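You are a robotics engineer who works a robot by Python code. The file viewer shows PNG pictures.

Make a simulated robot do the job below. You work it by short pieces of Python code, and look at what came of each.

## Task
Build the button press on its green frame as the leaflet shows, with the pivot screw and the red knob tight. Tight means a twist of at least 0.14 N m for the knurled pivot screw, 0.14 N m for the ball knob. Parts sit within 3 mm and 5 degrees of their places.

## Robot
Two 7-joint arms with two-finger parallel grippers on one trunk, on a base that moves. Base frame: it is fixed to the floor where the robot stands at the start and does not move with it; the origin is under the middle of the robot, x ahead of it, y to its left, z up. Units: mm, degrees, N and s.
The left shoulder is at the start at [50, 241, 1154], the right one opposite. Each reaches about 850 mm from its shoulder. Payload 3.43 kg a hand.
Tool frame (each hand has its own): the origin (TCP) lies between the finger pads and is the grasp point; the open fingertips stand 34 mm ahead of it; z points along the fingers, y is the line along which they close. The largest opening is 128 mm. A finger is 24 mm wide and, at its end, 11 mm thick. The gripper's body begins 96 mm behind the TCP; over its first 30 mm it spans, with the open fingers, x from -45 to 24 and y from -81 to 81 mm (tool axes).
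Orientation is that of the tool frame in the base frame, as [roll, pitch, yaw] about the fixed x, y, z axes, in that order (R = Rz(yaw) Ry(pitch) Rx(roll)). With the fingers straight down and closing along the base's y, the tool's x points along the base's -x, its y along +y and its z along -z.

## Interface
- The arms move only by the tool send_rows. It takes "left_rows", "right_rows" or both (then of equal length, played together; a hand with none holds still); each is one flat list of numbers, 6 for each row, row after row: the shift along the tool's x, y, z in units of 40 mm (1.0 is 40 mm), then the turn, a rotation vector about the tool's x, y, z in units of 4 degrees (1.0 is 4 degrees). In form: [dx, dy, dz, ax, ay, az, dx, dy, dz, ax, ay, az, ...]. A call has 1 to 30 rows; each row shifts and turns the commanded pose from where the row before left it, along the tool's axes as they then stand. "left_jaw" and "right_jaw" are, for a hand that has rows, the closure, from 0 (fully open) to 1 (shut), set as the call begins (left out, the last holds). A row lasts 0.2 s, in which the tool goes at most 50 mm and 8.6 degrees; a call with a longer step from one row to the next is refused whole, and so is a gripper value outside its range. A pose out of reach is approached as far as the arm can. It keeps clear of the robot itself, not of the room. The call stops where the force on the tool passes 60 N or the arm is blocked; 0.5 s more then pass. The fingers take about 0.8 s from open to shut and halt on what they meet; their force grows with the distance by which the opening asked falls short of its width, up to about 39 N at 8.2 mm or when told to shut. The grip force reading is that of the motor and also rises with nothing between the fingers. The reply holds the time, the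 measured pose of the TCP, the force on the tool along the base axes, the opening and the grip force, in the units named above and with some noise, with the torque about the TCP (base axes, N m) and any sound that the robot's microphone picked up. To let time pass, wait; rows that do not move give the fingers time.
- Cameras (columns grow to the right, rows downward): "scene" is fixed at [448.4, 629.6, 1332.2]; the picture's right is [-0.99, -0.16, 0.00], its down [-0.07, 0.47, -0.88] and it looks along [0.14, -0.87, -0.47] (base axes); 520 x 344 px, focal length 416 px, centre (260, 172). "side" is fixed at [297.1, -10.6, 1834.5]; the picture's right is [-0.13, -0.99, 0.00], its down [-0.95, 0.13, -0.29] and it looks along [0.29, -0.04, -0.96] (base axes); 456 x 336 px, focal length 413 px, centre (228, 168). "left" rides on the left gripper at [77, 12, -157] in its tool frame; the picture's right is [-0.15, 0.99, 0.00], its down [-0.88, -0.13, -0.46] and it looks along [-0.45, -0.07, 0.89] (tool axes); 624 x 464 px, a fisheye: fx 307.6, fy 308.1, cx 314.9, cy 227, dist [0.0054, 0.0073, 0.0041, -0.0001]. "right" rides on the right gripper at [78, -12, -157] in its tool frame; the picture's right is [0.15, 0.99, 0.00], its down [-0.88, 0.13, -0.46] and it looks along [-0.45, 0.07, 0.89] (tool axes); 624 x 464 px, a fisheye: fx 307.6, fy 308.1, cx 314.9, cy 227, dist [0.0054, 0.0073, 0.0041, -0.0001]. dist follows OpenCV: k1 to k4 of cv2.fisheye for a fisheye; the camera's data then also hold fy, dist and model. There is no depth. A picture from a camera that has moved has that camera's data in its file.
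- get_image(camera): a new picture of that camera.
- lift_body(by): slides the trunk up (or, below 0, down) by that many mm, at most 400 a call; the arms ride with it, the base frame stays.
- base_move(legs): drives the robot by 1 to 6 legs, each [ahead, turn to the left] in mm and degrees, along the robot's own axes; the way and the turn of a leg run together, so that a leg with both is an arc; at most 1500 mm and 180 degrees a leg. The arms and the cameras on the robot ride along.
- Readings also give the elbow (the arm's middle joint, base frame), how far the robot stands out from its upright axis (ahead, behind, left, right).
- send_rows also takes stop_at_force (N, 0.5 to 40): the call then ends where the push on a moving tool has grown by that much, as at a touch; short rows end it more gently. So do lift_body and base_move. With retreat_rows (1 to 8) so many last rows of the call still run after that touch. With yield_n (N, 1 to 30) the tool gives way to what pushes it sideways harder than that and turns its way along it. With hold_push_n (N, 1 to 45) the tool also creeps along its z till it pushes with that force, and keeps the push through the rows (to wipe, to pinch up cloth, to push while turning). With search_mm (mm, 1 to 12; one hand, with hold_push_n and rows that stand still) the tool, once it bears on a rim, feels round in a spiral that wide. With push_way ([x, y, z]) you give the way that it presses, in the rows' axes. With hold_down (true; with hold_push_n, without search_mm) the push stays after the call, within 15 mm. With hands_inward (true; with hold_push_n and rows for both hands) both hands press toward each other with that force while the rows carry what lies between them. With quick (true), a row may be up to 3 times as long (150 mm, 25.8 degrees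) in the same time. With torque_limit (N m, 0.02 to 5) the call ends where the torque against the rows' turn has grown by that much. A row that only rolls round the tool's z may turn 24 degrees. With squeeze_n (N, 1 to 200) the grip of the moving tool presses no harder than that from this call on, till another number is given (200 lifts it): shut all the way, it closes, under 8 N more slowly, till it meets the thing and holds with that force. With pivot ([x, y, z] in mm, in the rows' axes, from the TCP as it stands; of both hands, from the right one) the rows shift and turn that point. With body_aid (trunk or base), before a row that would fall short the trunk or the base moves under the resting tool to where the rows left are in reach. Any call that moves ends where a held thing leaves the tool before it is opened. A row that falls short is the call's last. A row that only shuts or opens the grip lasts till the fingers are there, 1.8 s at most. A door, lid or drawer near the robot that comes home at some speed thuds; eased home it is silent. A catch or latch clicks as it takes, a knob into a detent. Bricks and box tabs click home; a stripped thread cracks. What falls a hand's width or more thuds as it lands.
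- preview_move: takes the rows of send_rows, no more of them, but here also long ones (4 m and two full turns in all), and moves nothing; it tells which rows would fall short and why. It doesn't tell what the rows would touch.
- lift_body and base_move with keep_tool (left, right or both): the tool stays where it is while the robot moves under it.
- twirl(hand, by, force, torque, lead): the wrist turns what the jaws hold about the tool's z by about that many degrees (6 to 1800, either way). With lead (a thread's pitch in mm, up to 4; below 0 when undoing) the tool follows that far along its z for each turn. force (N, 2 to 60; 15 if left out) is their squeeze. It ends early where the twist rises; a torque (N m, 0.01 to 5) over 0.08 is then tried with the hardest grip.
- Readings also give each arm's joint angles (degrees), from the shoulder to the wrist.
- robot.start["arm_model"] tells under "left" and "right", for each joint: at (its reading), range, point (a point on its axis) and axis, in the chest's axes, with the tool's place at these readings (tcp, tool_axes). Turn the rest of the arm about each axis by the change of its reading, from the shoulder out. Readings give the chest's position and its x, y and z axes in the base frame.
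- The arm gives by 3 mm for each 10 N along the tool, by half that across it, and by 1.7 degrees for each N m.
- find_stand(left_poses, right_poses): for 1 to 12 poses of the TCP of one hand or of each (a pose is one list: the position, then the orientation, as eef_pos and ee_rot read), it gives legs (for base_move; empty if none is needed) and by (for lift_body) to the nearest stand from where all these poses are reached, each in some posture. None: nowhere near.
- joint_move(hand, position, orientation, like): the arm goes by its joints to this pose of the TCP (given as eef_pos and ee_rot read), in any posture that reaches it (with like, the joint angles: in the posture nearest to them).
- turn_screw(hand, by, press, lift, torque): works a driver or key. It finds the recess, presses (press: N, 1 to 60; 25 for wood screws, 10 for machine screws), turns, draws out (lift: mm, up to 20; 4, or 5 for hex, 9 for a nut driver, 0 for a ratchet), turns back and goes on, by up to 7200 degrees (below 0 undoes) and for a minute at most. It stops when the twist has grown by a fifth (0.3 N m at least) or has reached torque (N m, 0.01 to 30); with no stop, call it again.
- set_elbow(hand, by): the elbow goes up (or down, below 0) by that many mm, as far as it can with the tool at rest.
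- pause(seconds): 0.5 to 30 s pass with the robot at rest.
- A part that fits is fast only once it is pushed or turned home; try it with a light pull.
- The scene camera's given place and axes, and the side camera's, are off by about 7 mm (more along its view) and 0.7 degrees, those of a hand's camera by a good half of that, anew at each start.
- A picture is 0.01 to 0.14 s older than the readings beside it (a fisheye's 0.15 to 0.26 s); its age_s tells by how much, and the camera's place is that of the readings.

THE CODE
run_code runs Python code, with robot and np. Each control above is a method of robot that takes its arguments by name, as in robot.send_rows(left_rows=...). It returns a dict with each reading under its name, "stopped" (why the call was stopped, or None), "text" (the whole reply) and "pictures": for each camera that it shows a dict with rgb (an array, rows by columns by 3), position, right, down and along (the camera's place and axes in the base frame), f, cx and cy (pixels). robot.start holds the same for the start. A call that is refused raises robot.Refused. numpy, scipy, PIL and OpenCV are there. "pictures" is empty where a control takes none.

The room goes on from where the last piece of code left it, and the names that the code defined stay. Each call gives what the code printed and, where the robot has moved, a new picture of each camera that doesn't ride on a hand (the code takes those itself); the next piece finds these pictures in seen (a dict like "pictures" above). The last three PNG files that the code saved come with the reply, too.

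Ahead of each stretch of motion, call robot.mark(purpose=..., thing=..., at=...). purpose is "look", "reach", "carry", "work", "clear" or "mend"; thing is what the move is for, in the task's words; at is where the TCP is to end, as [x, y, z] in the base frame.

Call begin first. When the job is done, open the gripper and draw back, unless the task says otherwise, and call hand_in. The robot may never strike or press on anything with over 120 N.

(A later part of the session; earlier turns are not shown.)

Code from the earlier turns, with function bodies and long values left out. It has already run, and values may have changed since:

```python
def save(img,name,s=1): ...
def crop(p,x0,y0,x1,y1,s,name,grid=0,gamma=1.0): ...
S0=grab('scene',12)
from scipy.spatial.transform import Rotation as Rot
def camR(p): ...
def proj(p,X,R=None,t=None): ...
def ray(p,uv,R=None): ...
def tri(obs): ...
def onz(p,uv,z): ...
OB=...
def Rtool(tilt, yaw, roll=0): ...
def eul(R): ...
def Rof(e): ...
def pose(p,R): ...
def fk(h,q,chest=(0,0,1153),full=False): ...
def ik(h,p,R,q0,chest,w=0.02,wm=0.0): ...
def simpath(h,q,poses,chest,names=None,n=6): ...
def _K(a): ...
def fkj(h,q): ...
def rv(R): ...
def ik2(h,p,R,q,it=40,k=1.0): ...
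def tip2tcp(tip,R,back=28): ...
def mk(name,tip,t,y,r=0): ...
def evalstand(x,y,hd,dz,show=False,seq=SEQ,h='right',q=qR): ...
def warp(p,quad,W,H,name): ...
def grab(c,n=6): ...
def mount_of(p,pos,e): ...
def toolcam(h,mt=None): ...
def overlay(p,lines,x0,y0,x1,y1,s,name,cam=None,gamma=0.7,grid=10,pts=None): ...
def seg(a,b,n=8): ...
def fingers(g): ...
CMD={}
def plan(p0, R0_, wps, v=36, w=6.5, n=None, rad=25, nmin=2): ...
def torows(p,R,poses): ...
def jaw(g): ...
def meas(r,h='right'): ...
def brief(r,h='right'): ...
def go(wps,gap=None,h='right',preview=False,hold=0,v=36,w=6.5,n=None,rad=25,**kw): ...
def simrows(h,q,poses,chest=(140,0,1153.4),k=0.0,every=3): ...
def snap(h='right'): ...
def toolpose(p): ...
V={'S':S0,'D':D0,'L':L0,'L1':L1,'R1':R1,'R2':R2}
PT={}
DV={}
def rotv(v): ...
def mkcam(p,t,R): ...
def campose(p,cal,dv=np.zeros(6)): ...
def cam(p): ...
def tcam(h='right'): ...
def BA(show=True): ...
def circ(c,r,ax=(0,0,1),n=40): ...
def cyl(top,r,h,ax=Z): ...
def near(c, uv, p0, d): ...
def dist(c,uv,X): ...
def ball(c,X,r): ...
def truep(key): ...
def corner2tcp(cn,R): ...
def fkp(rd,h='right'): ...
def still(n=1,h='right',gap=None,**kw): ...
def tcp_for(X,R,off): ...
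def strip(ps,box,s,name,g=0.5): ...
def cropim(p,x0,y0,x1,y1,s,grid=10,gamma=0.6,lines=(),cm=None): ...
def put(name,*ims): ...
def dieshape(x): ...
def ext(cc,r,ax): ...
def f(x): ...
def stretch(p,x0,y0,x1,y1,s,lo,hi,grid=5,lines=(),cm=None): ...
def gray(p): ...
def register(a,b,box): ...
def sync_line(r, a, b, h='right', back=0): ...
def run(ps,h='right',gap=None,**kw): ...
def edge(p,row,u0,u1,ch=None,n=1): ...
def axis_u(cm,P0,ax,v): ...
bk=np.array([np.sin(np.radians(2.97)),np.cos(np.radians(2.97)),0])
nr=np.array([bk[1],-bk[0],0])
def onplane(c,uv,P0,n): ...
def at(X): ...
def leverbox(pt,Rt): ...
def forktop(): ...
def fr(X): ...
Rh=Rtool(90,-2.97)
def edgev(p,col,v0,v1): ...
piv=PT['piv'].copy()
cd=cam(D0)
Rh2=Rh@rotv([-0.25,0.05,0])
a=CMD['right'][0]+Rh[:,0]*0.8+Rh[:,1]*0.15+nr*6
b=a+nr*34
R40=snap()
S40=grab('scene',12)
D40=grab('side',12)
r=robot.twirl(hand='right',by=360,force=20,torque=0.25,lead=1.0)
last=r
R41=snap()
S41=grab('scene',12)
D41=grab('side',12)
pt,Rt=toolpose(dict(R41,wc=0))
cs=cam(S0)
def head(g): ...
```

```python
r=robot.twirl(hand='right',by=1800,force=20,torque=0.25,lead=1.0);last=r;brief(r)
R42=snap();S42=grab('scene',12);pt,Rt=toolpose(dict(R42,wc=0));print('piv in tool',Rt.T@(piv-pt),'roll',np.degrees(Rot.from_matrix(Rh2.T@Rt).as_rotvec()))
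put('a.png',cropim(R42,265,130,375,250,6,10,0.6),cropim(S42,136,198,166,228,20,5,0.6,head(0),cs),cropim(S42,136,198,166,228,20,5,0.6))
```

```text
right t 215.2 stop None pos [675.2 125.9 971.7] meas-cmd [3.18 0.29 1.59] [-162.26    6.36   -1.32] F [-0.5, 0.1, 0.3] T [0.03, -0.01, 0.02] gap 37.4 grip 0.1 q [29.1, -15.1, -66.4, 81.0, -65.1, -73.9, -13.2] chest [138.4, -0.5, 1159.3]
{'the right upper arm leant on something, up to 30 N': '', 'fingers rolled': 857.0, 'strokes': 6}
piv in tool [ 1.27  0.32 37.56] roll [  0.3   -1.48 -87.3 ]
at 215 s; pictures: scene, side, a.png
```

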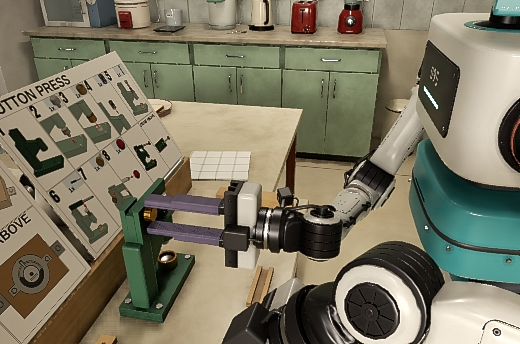

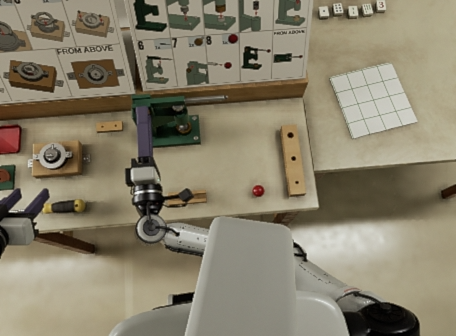

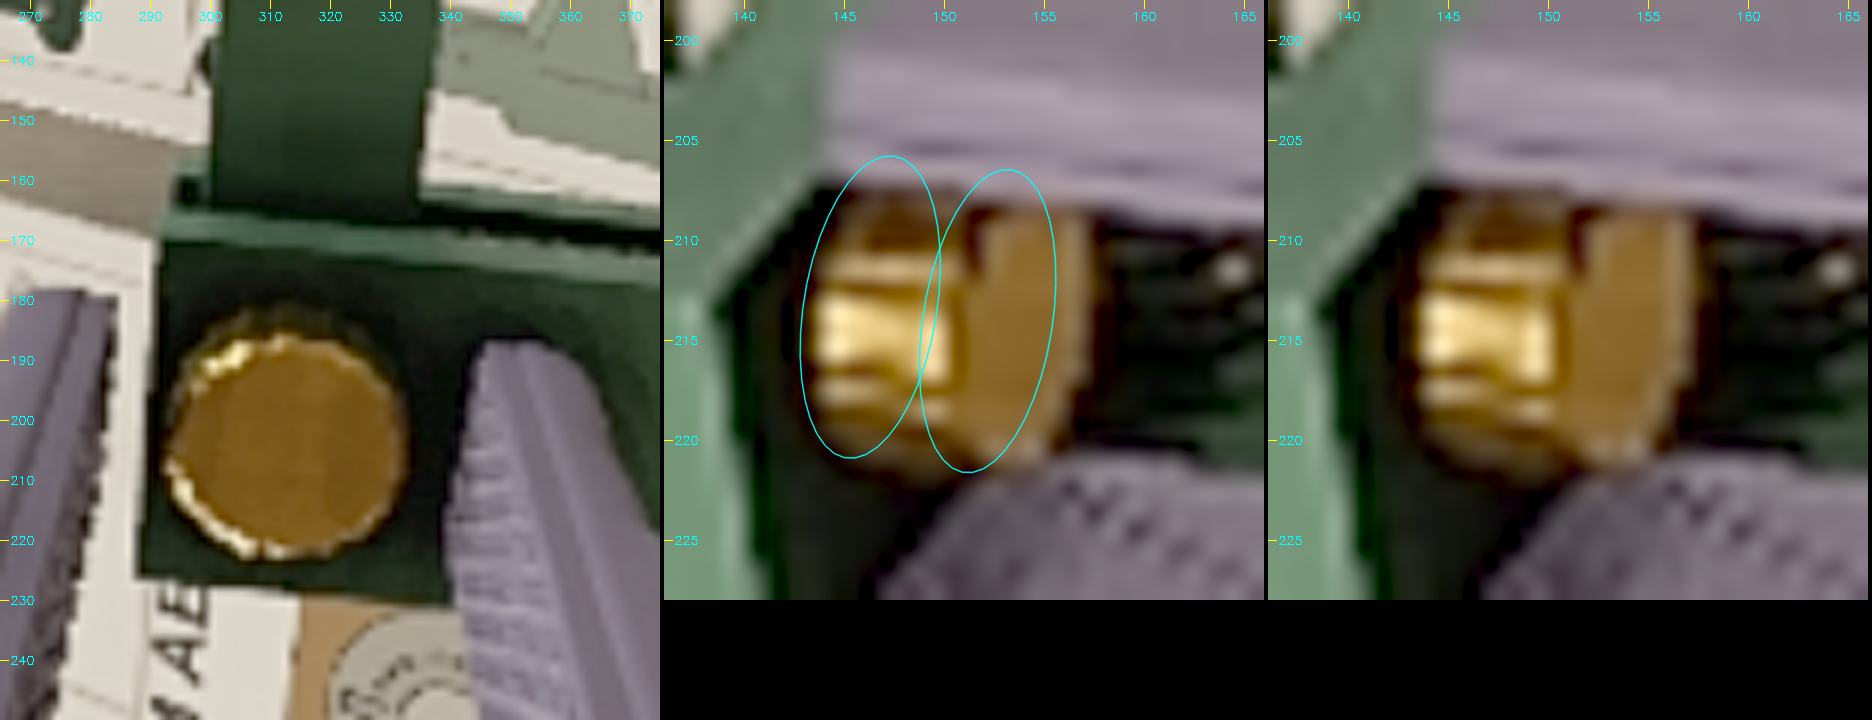

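```python
print(last['right_elbow'],last['text'][-330:])
robot.mark(purpose='mend',thing='pivot screw',at=[float(x) for x in piv-nr*37.5])
r=robot.set_elbow(hand='right',by=115);last=r;brief(r);print(r['right_elbow'])
R43=snap();S43=grab('scene',12);pt,Rt=toolpose(dict(R43,wc=0));print('piv in tool',Rt.T@(piv-pt),'roll',np.degrees(Rot.from_matrix(Rh2.T@Rt).as_rotvec()),'axis',np.degrees(Rt.T@nr)[:2])
put('a.png',cropim(R43,265,130,375,250,6,10,0.6,[circ([0,0,26],12)],tcam()),cropim(S43,136,198,166,228,20,5,0.6,head(0),cs))
```

```text
[338.5, -145.2, 902.9] 5, -145.2, 902.9]
the right upper arm leant on something, up to 30 N
trunk travel left (down, up): [-330.0, 71.0]
robot x, y, heading: [141.0, -2.2, -0.2]
stands out: [571.0, 280.0, 606.0, 303.0]
chest position: [138.4, -0.5, 1159.3]
chest axes: [[1.0, 0.0, 0.0], [0.0, 1.0, 0.0], [0.0, 0.0, 1.0]]
fingers rolled: 857.0
strokes: 6
right t 216.6 stop None pos [676.  125.2 971.7] meas-cmd [ 3.98 -0.41  1.59] [-162.25    6.63   -1.5 ] F [0.9, -0.1, 0.1] T [-0.02, -0.01, 0.0] gap 37.4 grip 0.0 q [62.8, -11.1, -100.3, 81.0, -25.9, -98.5, 10.6] chest [138.3, -1.1, 1158.0]
[455.0, -163.7, 1019.5]
piv in tool [ 0.61  0.3  37.13] roll [  0.49  -1.55 -87.34] axis [0.95 1.23]
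at 217 s; pictures: scene, side, a.png
```

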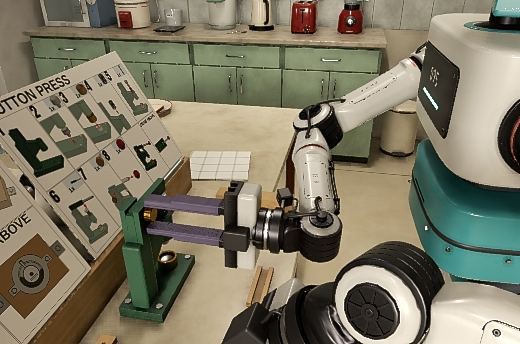

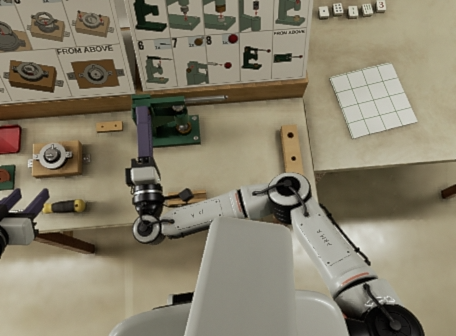

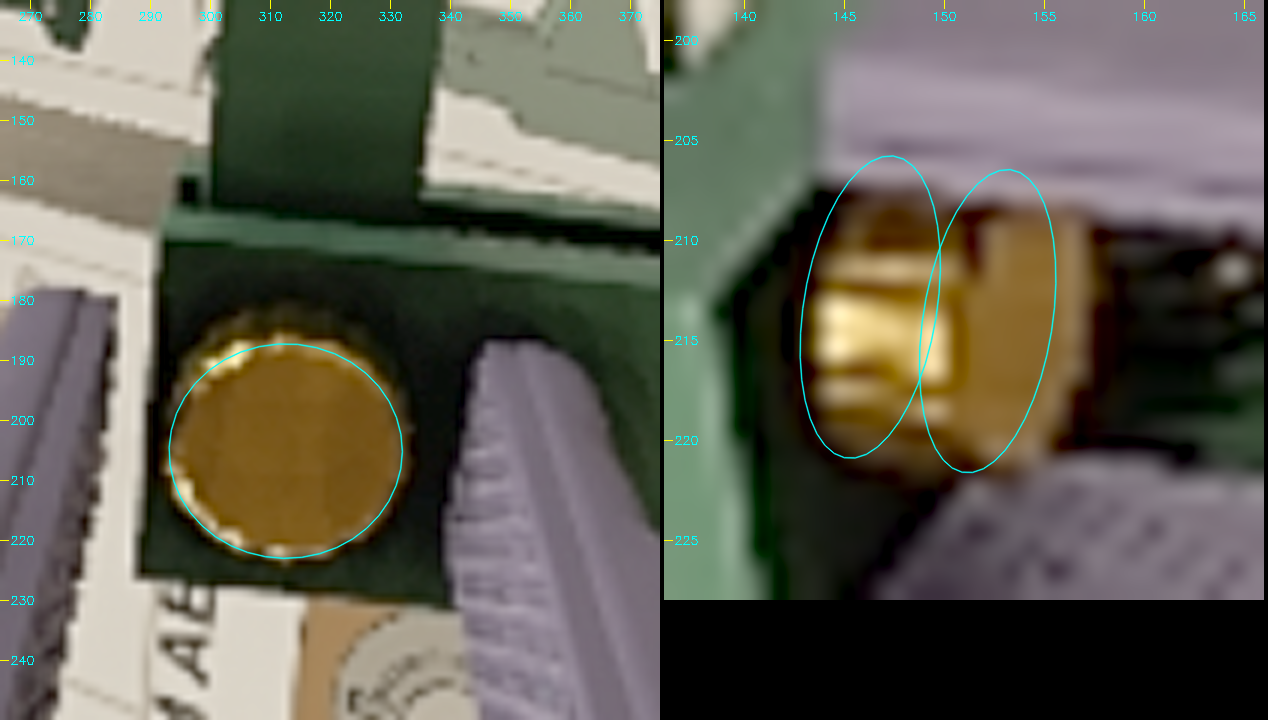

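```python
robot.mark(purpose='work',thing='pivot screw',at=[float(x) for x in piv-nr*36])
def rep(r,tag=''):
    globals()['last']=r;p,R=meas(r);T=R.T@np.array(r['right_ft_torque']);F=R.T@np.array(r['right_wrist_force'])
    ex=[k for k in r if not(k.startswith('left') or k.startswith('right_') or k.startswith('right joints')) and k not in('stopped','text','time_s','pictures','trunk travel left (down, up)','robot x, y, heading','stands out','chest position','chest axes')]
    print(tag,'t',r['time_s'],'stop',(r['stopped'] or '')[:110],'roll %.0f'%np.degrees(Rot.from_matrix(Rref.T@R).as_rotvec())[2],'pos',p,'Ftool',F,'Ttool',T,'gap',r['right_finger_gap'],'grip',r['right_grip_force'],'elbow',r['right_elbow'],'q',r['right_joint angles'],[(k,r[k]) for k in ex if not k.startswith('stopped')])
    return ex
Rref=Rh2
r=robot.send_rows(right_rows=[0,0,0,-1.23/4,0.95/4,0],pivot=[0,0,31]);rep(r,'square')
def shut(sq): r=robot.send_rows(right_rows=[0.]*6,right_jaw=1.0,squeeze_n=sq);rep(r,'shut');return r
def turn(deg,n,lead,tl,**kw):
    r=robot.send_rows(right_rows=[0,0,lead*deg/360/n/40,0,0,deg/n/4]*n,torque_limit=tl,**kw);rep(r,'turn');return r
def back(deg,gap):
    r=robot.send_rows(right_rows=[0.]*6,right_jaw=jaw(gap))
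    n=int(np.ceil(deg/23));r=robot.send_rows(right_rows=[0,0,0,0,0,-deg/n/4]*n);rep(r,'back');return r
shut(15);r=turn(115,8,1.0,0.18)
```

```text
square t 217.2 stop  roll -88 pos [675.4 126.1 971.6] Ftool [0.13 1.19 0.42] Ttool [-0.01  0.01 -0.  ] gap 37.4 grip 0.2 elbow [453.1, -158.3, 1014.7] q [62.6, -11.8, -98.9, 80.7, -24.5, -99.1, 9.2] []
shut t 218.5 stop  roll -88 pos [675.5 125.9 972. ] Ftool [ 0.07 -0.9  -0.1 ] Ttool [0.01 0.01 0.  ] gap 23.2 grip 15.1 elbow [453.1, -158.3, 1014.7] q [62.6, -11.8, -98.9, 80.7, -24.6, -99.2, 9.2] []
turn t 220.5 stop  roll 28 pos [676.8 126.9 973.1] Ftool [-0.64 -0.15 -0.58] Ttool [-0.03  0.03 -0.04] gap 23.1 grip 14.8 elbow [396.7, -159.8, 941.4] q [42.4, -11.9, -78.8, 81.1, -49.3, -86.5, 108.1] []
at 221 s; pictures: scene, side
```

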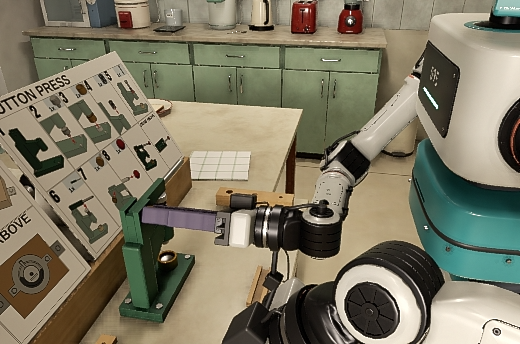

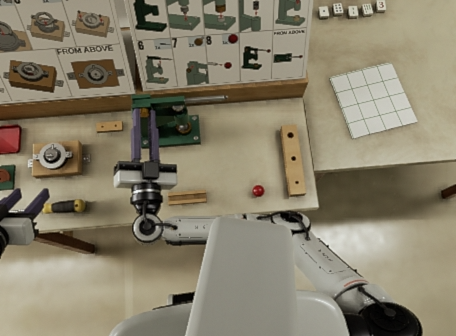

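```python
for i in range(2):
    r=back(112,33)
    if r['right_elbow'][2]<1000:
        r=robot.set_elbow(hand='right',by=float(1030-r['right_elbow'][2]));rep(r,'elbow')
    shut(15);r=turn(112,8,1.0,0.18)
    if r['stopped'] or abs((Rof(r['right_ee_rot']).T@r['right_ft_torque'])[2])>0.1: break
R44=snap();S44=grab('scene',12);pt,Rt=toolpose(dict(R44,wc=0));print('piv in tool',Rt.T@(piv-pt),'axis',np.degrees(Rt.T@nr)[:2])
put('a.png',cropim(R44,265,130,375,250,6,10,0.6,[circ([0,0,26],12)],tcam()),cropim(S44,136,198,166,228,20,5,0.6,head(0),cs),cropim(grab('side',10),130,97,158,127,20,5,0.7))
```

```text
back t 222.9 stop  roll -84 pos [676.  125.8 973.2] Ftool [0.7  0.23 0.44] Ttool [-0.05  0.01 -0.  ] gap 33.2 grip 0.1 elbow [453.3, -160.6, 1016.9] q [62.2, -11.6, -98.5, 80.9, -25.2, -98.9, 11.9] []
shut t 224.0 stop  roll -84 pos [675.1 125.1 972.7] Ftool [ 0.13 -0.22  0.91] Ttool [0.   0.03 0.05] gap 23.4 grip 14.0 elbow [453.0, -159.0, 1015.3] q [62.2, -11.7, -98.4, 80.8, -25.2, -98.9, 11.8] []
turn t 225.3 stop stopped in row 4 (right hand): the torque grew by the amount asked; the commanded pose is now the measured one roll -48 pos [674.7 125.  972.9] Ftool [0.41 0.3  0.11] Ttool [ 0.04 -0.01  0.15] gap 23.4 grip 14.6 elbow [431.1, -162.6, 983.3] q [54.2, -10.9, -90.9, 80.8, -35.4, -94.8, 42.2] []
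piv in tool [ 1.01  1.   38.24] axis [-0.01 -0.24]
at 225 s; pictures: scene, side, a.png
```

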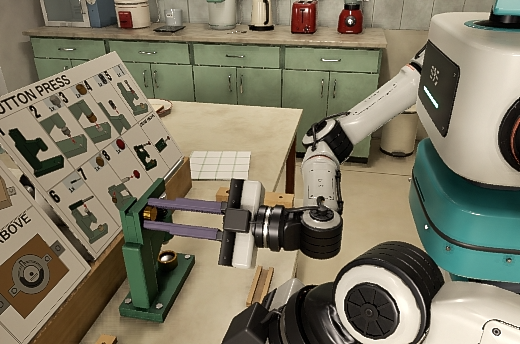

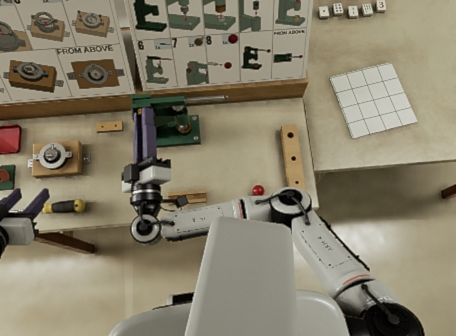

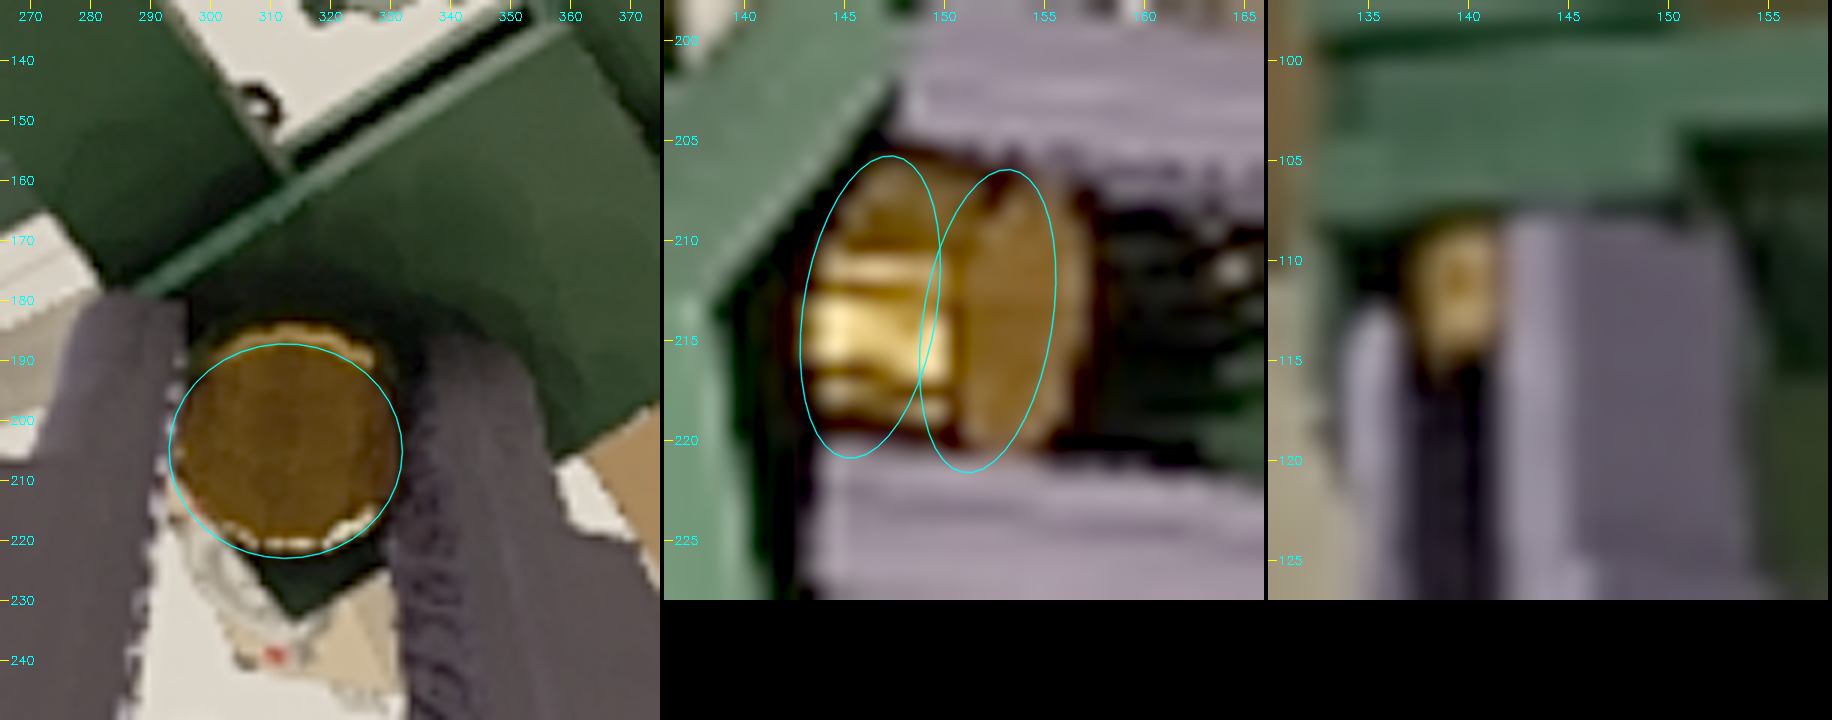

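```python
def twist(r): return float((Rof(r['right_ee_rot']).T@np.array(r['right_ft_torque']))[2])
for i in range(8):
    r=robot.send_rows(right_rows=[0,0,0,0,0,1.0/4]*3,right_jaw=1.0,squeeze_n=22);rep(r,'snug')
    if twist(r)<-0.24: break
print(r['text'][-200:])
```

```text
snug t 226.0 stop  roll -46 pos [674.7 124.9 973. ] Ftool [-0.31  0.16  0.58] Ttool [ 0.04 -0.01 -0.21] gap 22.9 grip 22.8 elbow [432.6, -162.9, 981.6] q [53.8, -10.9, -90.4, 80.8, -36.0, -94.5, 43.8] []
snug t 226.8 stop  roll -42 pos [674.6 125.  973.1] Ftool [ 0.05 -1.39  0.85] Ttool [ 0.03  0.01 -0.23] gap 22.9 grip 22.2 elbow [431.0, -161.1, 979.9] q [53.1, -11.0, -89.7, 80.9, -36.5, -94.2, 46.1] []
snug t 227.6 stop  roll -39 pos [675.2 126.4 972.6] Ftool [-0.79  0.01  0.17] Ttool [-0.07 -0.01 -0.17] gap 22.9 grip 22.3 elbow [430.0, -163.4, 977.1] q [52.5, -11.0, -89.1, 80.8, -37.5, -93.8, 48.9] []
snug t 228.6 stop  roll -36 pos [673.8 126.6 972.7] Ftool [-1.23 -2.69 -2.85] Ttool [ 0.06 -0.04 -0.16] gap 22.9 grip 22.2 elbow [429.6, -160.8, 977.4] q [52.7, -11.1, -89.0, 80.8, -37.2, -93.9, 52.1] []
snug t 229.4 stop  roll -33 pos [673.8 126.6 972.6] Ftool [-2.   -2.41 -2.06] Ttool [ 0.07 -0.03 -0.11] gap 22.7 grip 22.0 elbow [427.1, -159.5, 974.0] q [52.1, -11.2, -88.7, 80.6, -38.1, -93.6, 54.5] []
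snug t 230.3 stop  roll -30 pos [673.7 126.8 973.2] Ftool [-3.07 -1.08 -1.94] Ttool [ 0.08 -0.11 -0.15] gap 23.0 grip 22.5 elbow [425.4, -162.3, 974.2] q [51.4, -11.1, -87.9, 80.8, -38.9, -93.1, 57.2] []
snug t 231.0 stop  roll -27 pos [674.4 126.5 974.1] Ftool [-2.68 -0.26 -2.25] Ttool [ 0.04 -0.08 -0.19] gap 23.0 grip 22.1 elbow [422.6, -163.7, 972.8] q [50.9, -10.9, -87.4, 81.2, -39.5, -92.5, 59.3] []
snug t 232.0 stop  roll -24 pos [674.3 126.4 973.7] Ftool [-2.19 -1.45 -2.49] Ttool [ 0.04 -0.09 -0.17] gap 23.0 grip 22.4 elbow [421.2, -161.2, 970.1] q [50.2, -11.3, -86.6, 80.7, -40.3, -92.4, 62.1] []
.0]
robot x, y, heading: [141.0, -2.2, -0.2]
stands out: [570.0, 280.0, 606.0, 301.0]
chest position: [138.4, 0.6, 1159.1]
chest axes: [[1.0, 0.0, 0.0006], [0.0, 1.0, 0.0001], [-0.0006, -0.0001, 1.0]]
at 232 s; pictures: scene, side
```

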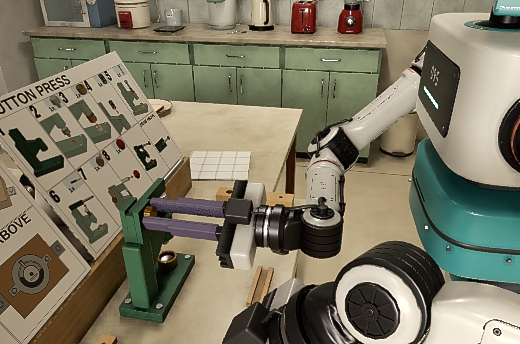

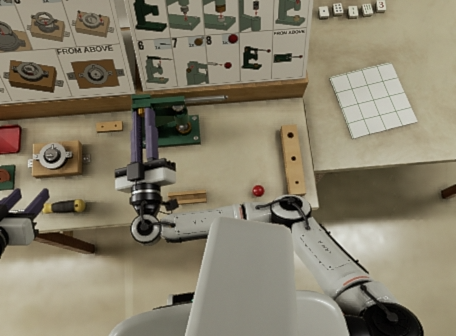

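```python
robot.mark(purpose="work",thing="pivot screw",at=[674.3,126.4,973.7])
r=shut(200)
r=robot.send_rows(right_rows=[0,0,0,0,0,1.25/4]*4+[0.]*12);rep(r,'t');print(twist(r))
```

```text
shut t 232.6 stop  roll -24 pos [674.4 126.4 973.6] Ftool [-2.69 -2.29 -1.86] Ttool [ 0.04 -0.05 -0.05] gap 22.7 grip 38.5 elbow [419.5, -160.2, 967.3] q [50.1, -11.3, -86.7, 80.7, -40.4, -92.4, 62.2] []
t t 233.9 stop  roll -19 pos [674.4 126.3 973.7] Ftool [-2.76 -1.48 -1.59] Ttool [ 0.06 -0.08 -0.29] gap 22.7 grip 38.1 elbow [419.2, -160.8, 964.0] q [49.1, -11.3, -85.6, 80.7, -41.6, -91.8, 66.2] []
-0.28506019081939077
at 234 s; pictures: scene, side
```

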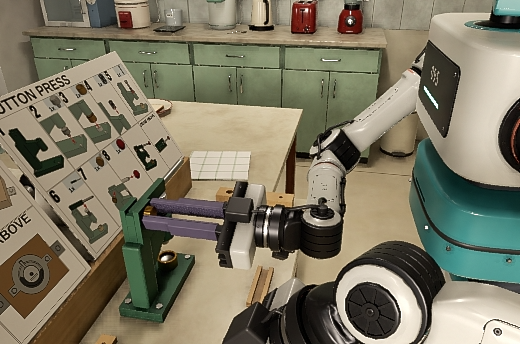

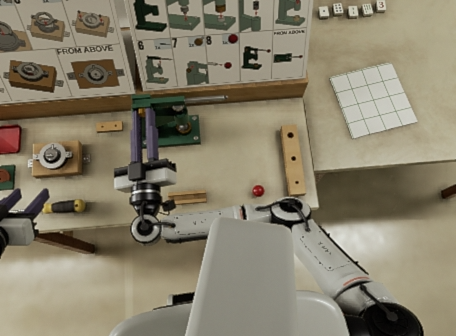

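```python
pm,Rm=meas(last)
CMD['right']=(pm-np.array([0,0,1.0]),Rm)
tgt=CMD['right'][0]-55*nr
robot.mark(purpose="clear",thing="pivot screw",at=[float(x) for x in tgt])
r=still(1,gap=50)
r=go([(tgt,Rm)],v=22,hold=2)
R40=snap('right')
put('a.png',cropim(R40,0,0,624,464,2,grid=50,gamma=0.8))
```

```text
right t 234.7 stop None pos [676.5 126.  973.3] meas-cmd [ 2.1 -0.3  0.6] [0.41 0.1  0.18] F [-1.2, 0.4, -0.6] T [0.0, -0.03, -0.01] gap 49.6 grip 0.1 q [49.1, -11.3, -85.5, 80.5, -41.6, -91.6, 66.6] chest [138.9, 0.7, 1159.0]
{"right joints allow a turn about the tool's z of": [110.0, -160.0]}
right t 236.5 stop None pos [620.7 129.4 972.1] meas-cmd [ 1.23  0.25 -0.6 ] [0.51 0.13 0.17] F [-0.6, -0.2, -0.5] T [0.0, 0.03, -0.02] gap 49.6 grip 0.1 q [46.1, -11.9, -89.5, 87.8, -44.4, -99.5, 64.1] chest [138.9, 0.7, 1159.1]
{"right joints allow a turn about the tool's z of": [110.0, -130.0]}
at 237 s; pictures: scene, side, a.png
```

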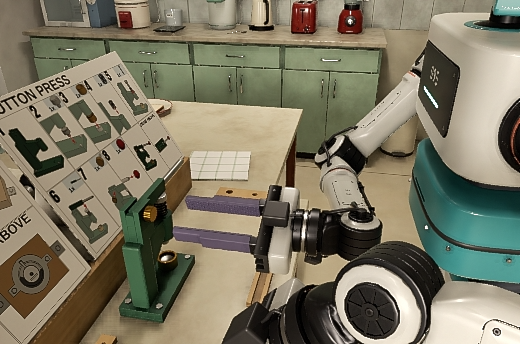

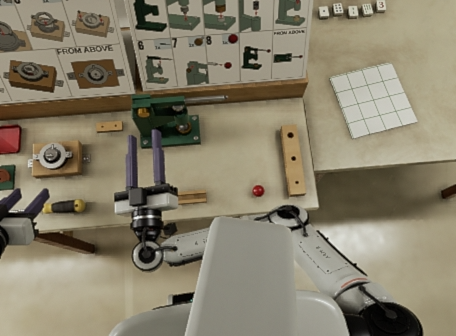

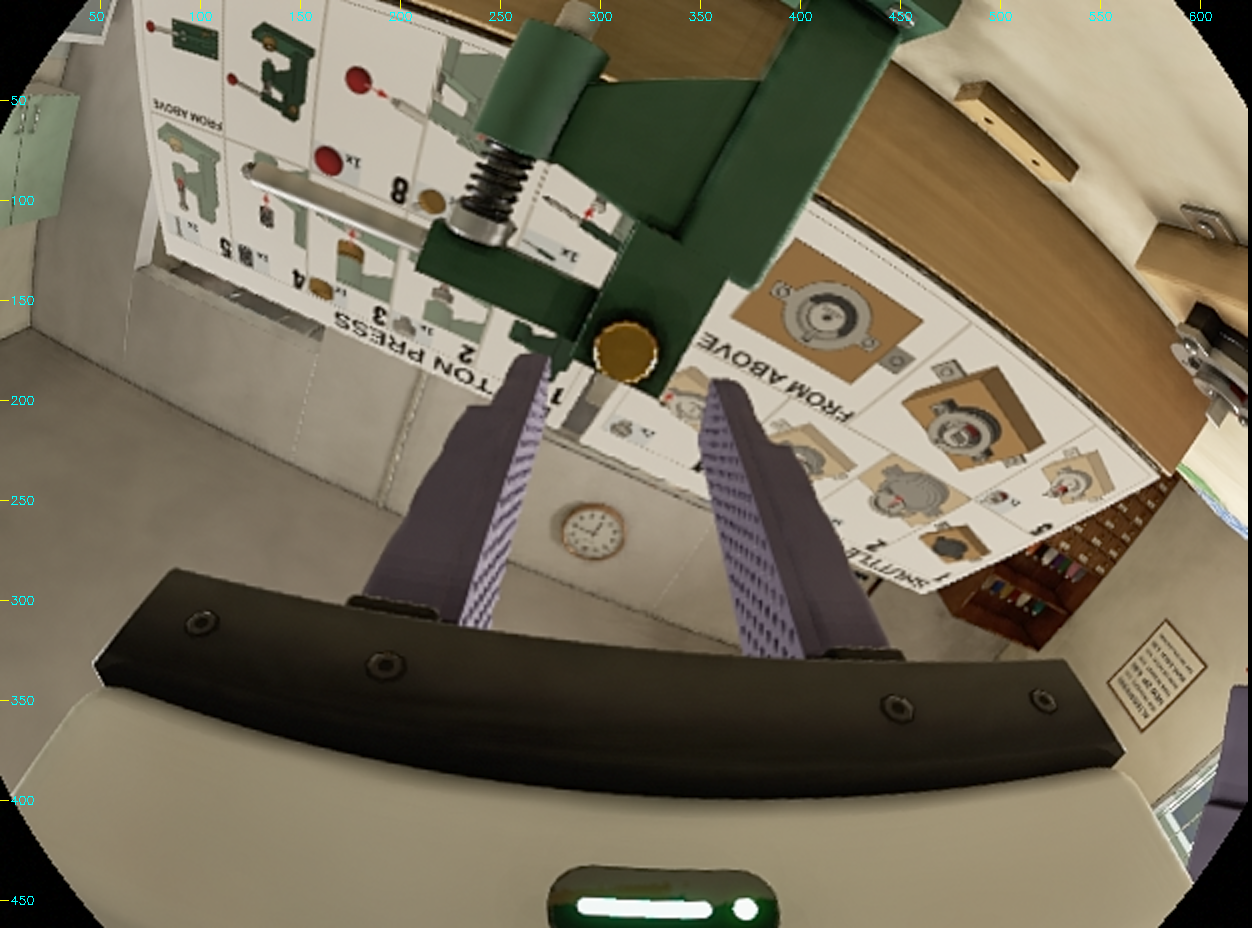

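```python
for k in ['R33','R36','R37','R39']: print(k,OB[k],V[k].get('tp',[0])[0],DV.get(k))
R40['tp']=toolpose(R40);print(R40['tp'][0],R40['position'])
c40=cam(R40)
tip0=np.array([718.0,-69.5,972.])
L=cyl(tip0,4,10,-bk)+cyl(tip0+10*bk,6.5,70,-bk)
print(proj(c40,tip0),proj(c40,PT['piv']))
put('a.png',cropim(R40,105,65,185,125,12,gamma=1.0),cropim(R40,105,65,185,125,12,gamma=1.0,lines=L,cm=c40))
put('b.png',cropim(R40,190,0,380,210,5,gamma=0.6,lines=cyl(PT['piv']-10*nr,12,10,-nr),cm=c40))
D5=grab('side',12);S5=grab('scene',12)
put('c.png',cropim(D5,120,80,240,160,10,gamma=0.8,lines=[],cm=cd))
```

```text
R33 {} [ 723.62   48.72 1008.14] [-0.  0. -0. -0.  0.  0.]
R36 {'screw': (312, 189.4), 'ball': (429.2, 188.8)} [ 534.44 -223.72  880.13] [-0.02 -0.1  -0.12 -0.01  0.    0.  ]
R37 {'screw': (312.2, 205.4)} [ 534.99 -224.    849.4 ] [ 0.22  0.09  0.1   0.   -0.    0.  ]
R39 {'piv': (313.4, 177.0)} [633.91 128.46 972.26] [-0.15 -0.46  0.5  -0.   -0.01 -0.01]
[620.09 129.55 972.59] [461.  101.9 903.9]
[[121.53  84.64]] [[311.75 172.4 ]]
at 237 s; pictures: a.png, b.png, c.png
```

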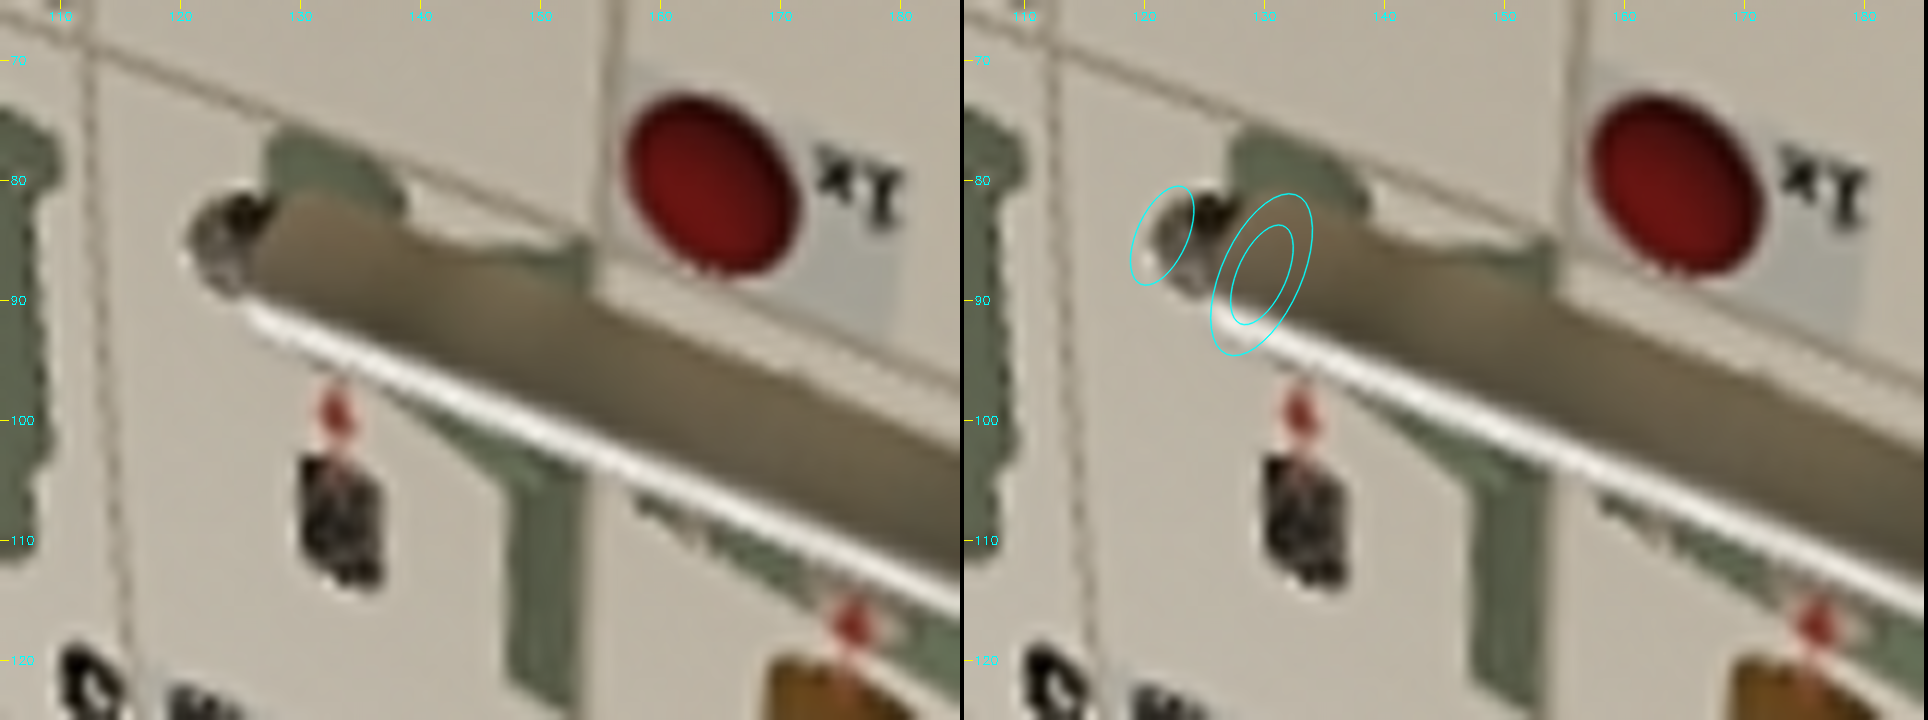

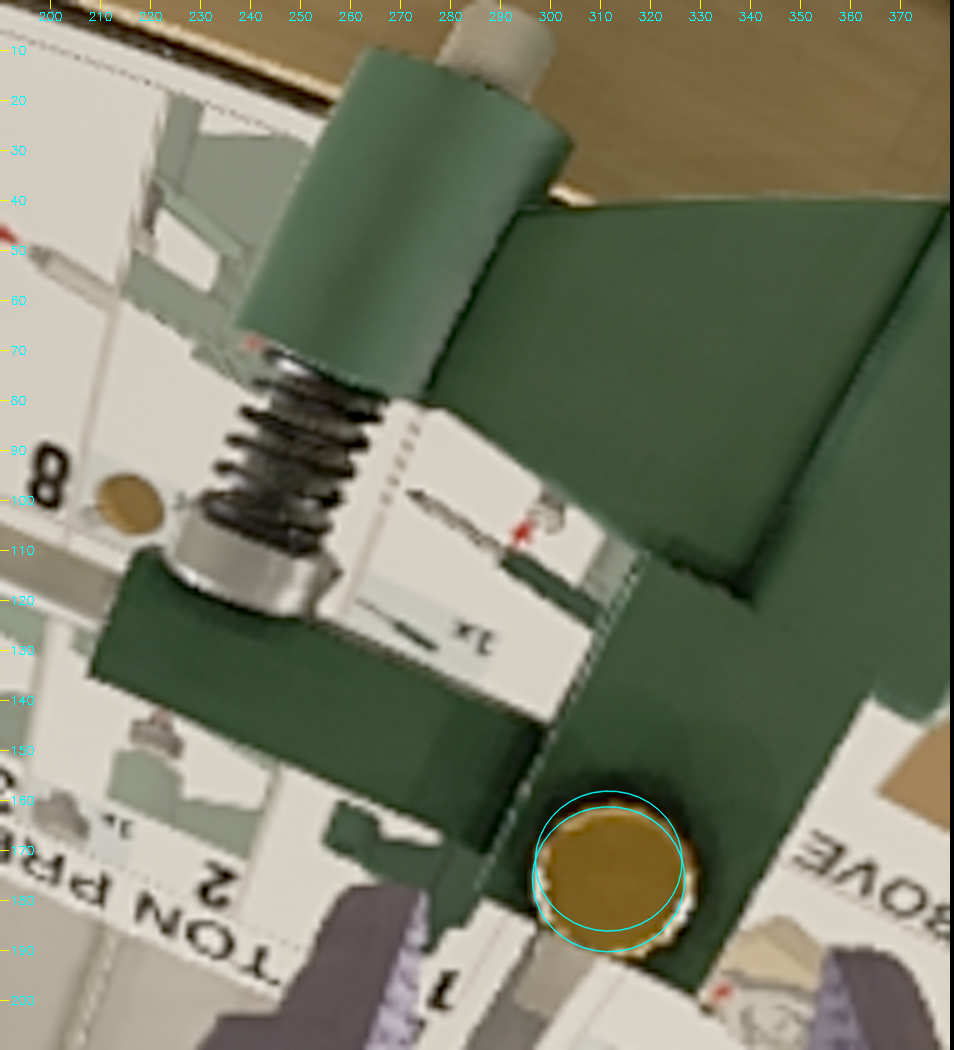

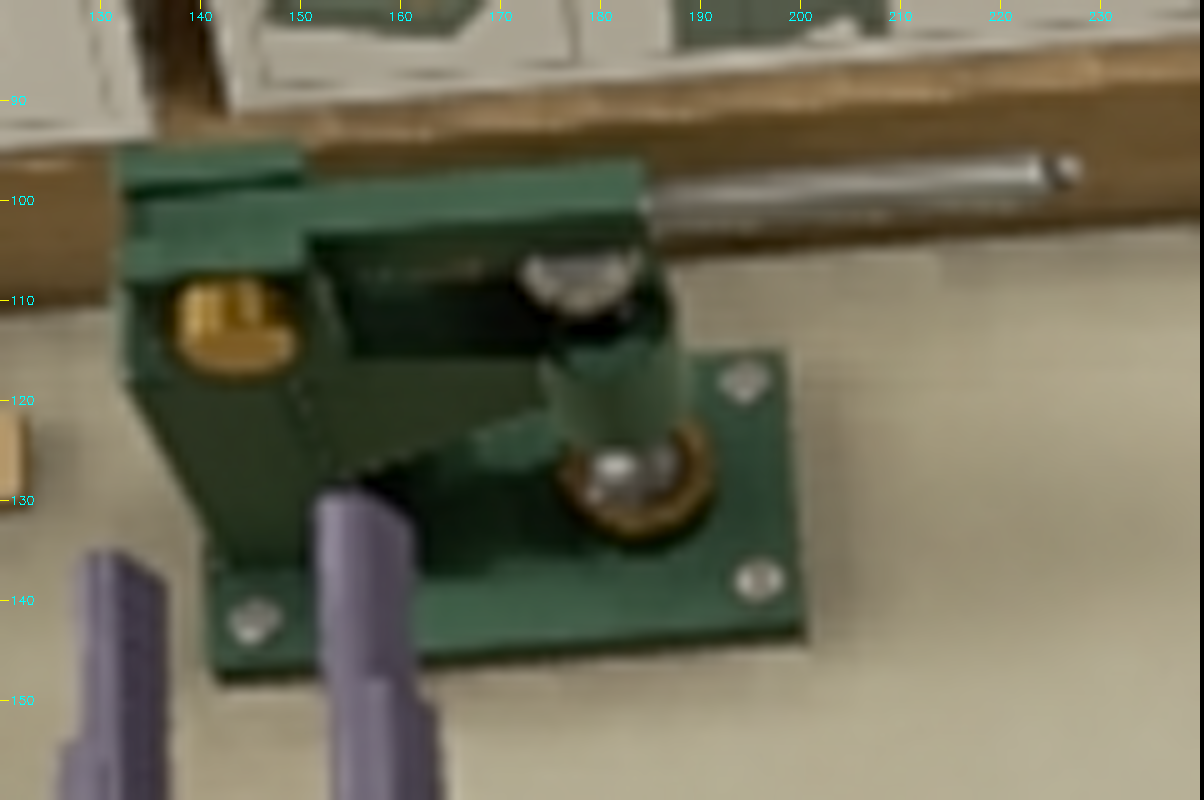

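```python
yawb=np.degrees(np.arctan2(bk[1],bk[0]));print(yawb)
q0=last['right_joint angles']
for yw in [20,45]:
    Rb=Rtool(0,yw)
    pb=np.array([530.4,-124.5,870.])
    ps=plan(*CMD['right'],[(np.array([560,-40,950.]),Rot.from_matrix([CMD['right'][1],Rb]).mean([0.35,0.65]).as_matrix()),(pb,Rb)])
    ps2=plan(pb,Rb,[(np.array([530.4,-124.5,816.]),Rb)])
    Rk=Rtool(90,yawb,0)
    pk=tip0-(23+13.5+25)*bk
    ps3=plan(np.array([530.4,-124.5,816.]),Rb,[(np.array([530.4,-124.5,870.]),Rb),(pk-30*bk-20*nr,Rtool(80,yawb-8,0)),(pk,Rk)])
    ps4=[(pk+25*bk,Rtool(90,yawb,a)) for a in np.arange(0,121,10)]
    print('yaw',yw,len(ps),len(ps3));simrows('right',q0,ps+ps2+ps3+ps4,chest=(139,0.7,1159))
    print(robot.preview_move(right_rows=torows(*CMD['right'],ps+ps2))['text'])
```

```text
87.03
yaw 20 16 20
0 e0.0 m12 [  46.  -11.  -89.   90.  -43. -100.   63.] elb [ 405. -161.  950.] wr [382. 138. 979.]
3 e0.0 m8 [  44.   -5.  -79.  107.  -30. -107.   51.] elb [ 403. -194.  939.] wr [ 378.   87. 1043.]
6 e9.3 m0 [  40.   -2.  -65.  119.  -13. -115.   40.] elb [ 396. -213.  929.] wr [ 398.   31. 1106.]
9 e100.9 m0 [  39.   -2.  -48.  123.    4. -115.   31.] elb [ 394. -215.  927.] wr [ 434.  -27. 1158.]
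12 e38.3 m0 [  50.   20.  -52.  120.   49. -115.   51.] elb [ 424. -332.  978.] wr [ 492.  -86. 1137.]
15 e0.1 m0 [  50.   28.  -54.  114.   62. -115.   48.] elb [ 411. -374.  988.] wr [ 530. -124. 1106.]
18 e0.0 m7 [  45.   30.  -57.  112.   56. -108.   45.] elb [ 393. -379.  971.] wr [ 530. -124. 1052.]
21 e0.0 m2 [  50.   30.  -53.  116.   62. -113.   46.] elb [ 407. -382.  989.] wr [ 529. -134. 1108.]
24 e0.0 m19 [ 45.  40. -44. 120.  63. -96.  28.] elb [ 373. -428.  994.] wr [ 524. -199. 1116.]
27 e0.0 m26 [ 37.  47. -35. 118.  72. -77.   6.] elb [ 334. -460.  994.] wr [ 534. -264. 1104.]
30 e0.0 m36 [ 31.  48. -27. 108.  88. -65. -23.] elb [ 314. -465.  984.] wr [ 562. -322. 1077.]
33 e0.0 m48 [ 31.  41. -20.  92. 106. -67. -55.] elb [ 327. -438.  963.] wr [ 609. -367. 1040.]
36 e0.0 m34 [ 39.  29. -19.  66. 118. -81. -79.] elb [ 378. -384.  959.] wr [ 677. -378.  992.]
39 e0.0 m31 [ 44.  22. -20.  56. 119. -84. -85.] elb [ 403. -349.  962.] wr [ 704. -342.  972.]
42 e0.0 m33 [ 44.  23. -23.  56. 122. -82. -56.] elb [ 404. -356.  966.] wr [ 704. -342.  972.]
45 e0.0 m34 [ 45.  25. -27.  56. 125. -81. -27.] elb [ 404. -362.  970.] wr [ 704. -342.  972.]
48 e0.0 m35 [ 46.  26. -30.  56. 129. -79.   2.] elb [ 404. -368.  975.] wr [ 704. -342.  972.]
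51 e0.0 m32 [ 47.  28. -34.  56. 132. -78.  31.] elb [ 405. -375.  981.] wr [ 704. -342.  972.]
every row is in reach
yaw 45 16 19
0 e0.0 m12 [  46.  -11.  -89.   90.  -43. -100.   62.] elb [ 405. -162.  950.] wr [382. 137. 979.]
3 e0.0 m11 [  45.   -2.  -80.  110.  -27. -104.   48.] elb [ 409. -208.  942.] wr [ 378.   74. 1042.]
6 e0.0 m3 [  43.    3.  -66.  122.   -5. -112.   34.] elb [ 408. -240.  939.] wr [ 398.   10. 1105.]
9 e45.3 m0 [  47.    9.  -53.  125.   23. -115.   30.] elb [ 423. -273.  957.] wr [ 438.  -45. 1153.]
12 e4.2 m0 [  52.   24.  -54.  120.   53. -115.   31.] elb [ 426. -349.  990.] wr [ 493.  -96. 1136.]
15 e0.3 m0 [  50.   28.  -54.  114.   62. -115.   23.] elb [ 411. -374.  988.] wr [ 530. -124. 1106.]
18 e0.0 m7 [  45.   30.  -57.  112.   56. -108.   20.] elb [ 393. -379.  971.] wr [ 530. -124. 1052.]
21 e0.0 m2 [  49.   30.  -52.  115.   62. -113.   21.] elb [ 407. -381.  988.] wr [ 531. -135. 1108.]
24 e0.0 m19 [ 44.  39. -41. 117.  67. -96.   5.] elb [ 372. -426.  990.] wr [ 538. -209. 1117.]
27 e0.0 m32 [ 36.  44. -31. 112.  77. -80. -15.] elb [ 338. -450.  985.] wr [ 556. -280. 1103.]
30 e0.0 m43 [ 31.  43. -22. 101.  93. -72. -40.] elb [ 325. -445.  969.] wr [ 587. -338. 1071.]
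33 e0.0 m40 [ 32.  35. -16.  83. 108. -75. -65.] elb [ 343. -413.  952.] wr [ 632. -379. 1028.]
36 e0.0 m28 [ 42.  23. -16.  57. 116. -87. -83.] elb [ 396. -359.  960.] wr [ 696. -370.  977.]
39 e0.0 m30 [ 43.  21. -18.  56. 117. -85. -74.] elb [ 403. -345.  960.] wr [ 704. -342.  972.]
42 e0.0 m32 [ 44.  22. -21.  56. 120. -83. -45.] elb [ 404. -351.  963.] wr [ 704. -342.  972.]
45 e0.0 m33 [ 45.  24. -24.  56. 123. -82. -16.] elb [ 404. -357.  967.] wr [ 704. -342.  972.]
48 e0.0 m34 [ 45.  25. -27.  56. 126. -81.  13.] elb [ 404. -363.  971.] wr [ 704. -342.  972.]
50 e0.0 m35 [ 46.  26. -30.  56. 128. -80.  32.] elb [ 404. -368.  975.] wr [ 704. -342.  972.]
every row is in reach
at 237 s; pictures: scene, side
```

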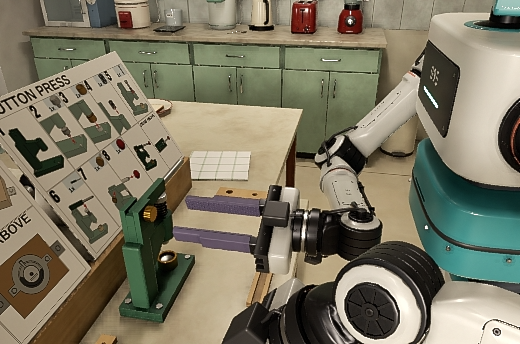

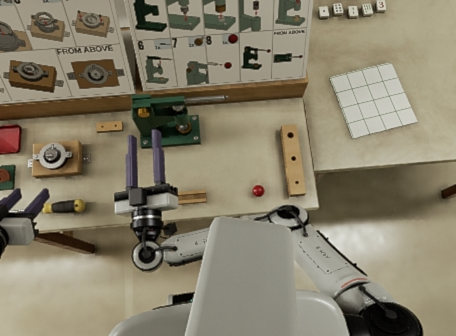

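```python
Rb=Rtool(0,40)
pb=np.array([530.4,-124.5,848.])
wps=[(np.array([585,-10,915.]),Rtool(58,5,8)),(np.array([545,-100,868.]),Rtool(20,25,8)),(pb,Rb)]
ps=plan(*CMD['right'],wps)
for k in (0,0.3):
    simrows('right',q0,ps,chest=(139,0.7,1159),k=k,every=2);print()
print(robot.preview_move(right_rows=torows(*CMD['right'],ps))['text'])
print(np.degrees(Rot.from_matrix(Rtool(90,-3,0).T@CMD['right'][1]).as_rotvec()))
```

```text
0 e0.0 m12 [  46.  -11.  -89.   89.  -44. -100.   64.] elb [ 404. -162.  949.] wr [383. 137. 976.]
2 e0.0 m14 [  42.   -5.  -85.  101.  -39. -101.   65.] elb [ 397. -196.  933.] wr [377.  98. 997.]
4 e0.0 m14 [  38.    3.  -78.  113.  -31. -101.   66.] elb [ 383. -238.  916.] wr [ 377.   45. 1019.]
6 e0.0 m15 [  33.   11.  -70.  124.  -21. -100.   68.] elb [ 363. -282.  905.] wr [ 383.  -13. 1037.]
8 e0.0 m14 [  32.   17.  -62.  130.   -5. -101.   62.] elb [ 356. -313.  907.] wr [ 399.  -57. 1058.]
10 e0.0 m11 [  32.   21.  -54.  131.   13. -104.   55.] elb [ 356. -336.  915.] wr [ 423.  -91. 1076.]
12 e0.0 m8 [  33.   24.  -47.  129.   29. -107.   48.] elb [ 358. -354.  924.] wr [ 453. -120. 1087.]
14 e0.0 m5 [  35.   26.  -44.  125.   41. -110.   40.] elb [ 365. -363.  934.] wr [ 483. -135. 1091.]
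16 e0.0 m1 [  39.   26.  -45.  119.   48. -114.   31.] elb [ 379. -362.  945.] wr [ 508. -132. 1090.]
18 e4.6 m0 [  43.   26.  -50.  114.   54. -115.   25.] elb [ 394. -365.  961.] wr [ 528. -126. 1085.]
19 e2.7 m0 [  44.   27.  -51.  113.   56. -115.   25.] elb [ 397. -366.  965.] wr [ 530. -124. 1084.]

0 e0.0 m12 [  45.  -11.  -89.   89.  -44. -100.   64.] elb [ 403. -162.  948.] wr [383. 137. 976.]
2 e0.0 m15 [  41.   -5.  -84.  101.  -40. -100.   64.] elb [ 393. -195.  929.] wr [377.  98. 997.]
4 e0.0 m15 [  36.    3.  -77.  113.  -33. -100.   64.] elb [ 374. -235.  910.] wr [ 377.   45. 1019.]
6 e0.0 m16 [ 30.  10. -68. 124. -23. -99.  65.] elb [ 351. -276.  896.] wr [ 383.  -13. 1037.]
8 e0.0 m14 [  29.   15.  -59.  130.   -7. -101.   59.] elb [ 343. -305.  897.] wr [ 399.  -57. 1058.]
10 e0.0 m11 [  29.   19.  -51.  131.   11. -104.   51.] elb [ 346. -326.  904.] wr [ 423.  -91. 1076.]
12 e0.0 m7 [  31.   22.  -44.  129.   27. -108.   45.] elb [ 350. -344.  914.] wr [ 453. -120. 1087.]
14 e0.0 m3 [  34.   24.  -42.  125.   39. -112.   38.] elb [ 361. -355.  927.] wr [ 483. -135. 1091.]
16 e0.0 m0 [  38.   25.  -44.  119.   47. -115.   30.] elb [ 377. -359.  942.] wr [ 508. -132. 1090.]
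18 e3.4 m0 [  44.   27.  -50.  114.   55. -115.   25.] elb [ 394. -365.  962.] wr [ 528. -126. 1085.]
19 e0.9 m0 [  45.   27.  -51.  113.   56. -115.   25.] elb [ 397. -367.  967.] wr [ 530. -124. 1084.]

every row is in reach
[  0.1    0.25 -19.3 ]
at 237 s; pictures: scene, side
```

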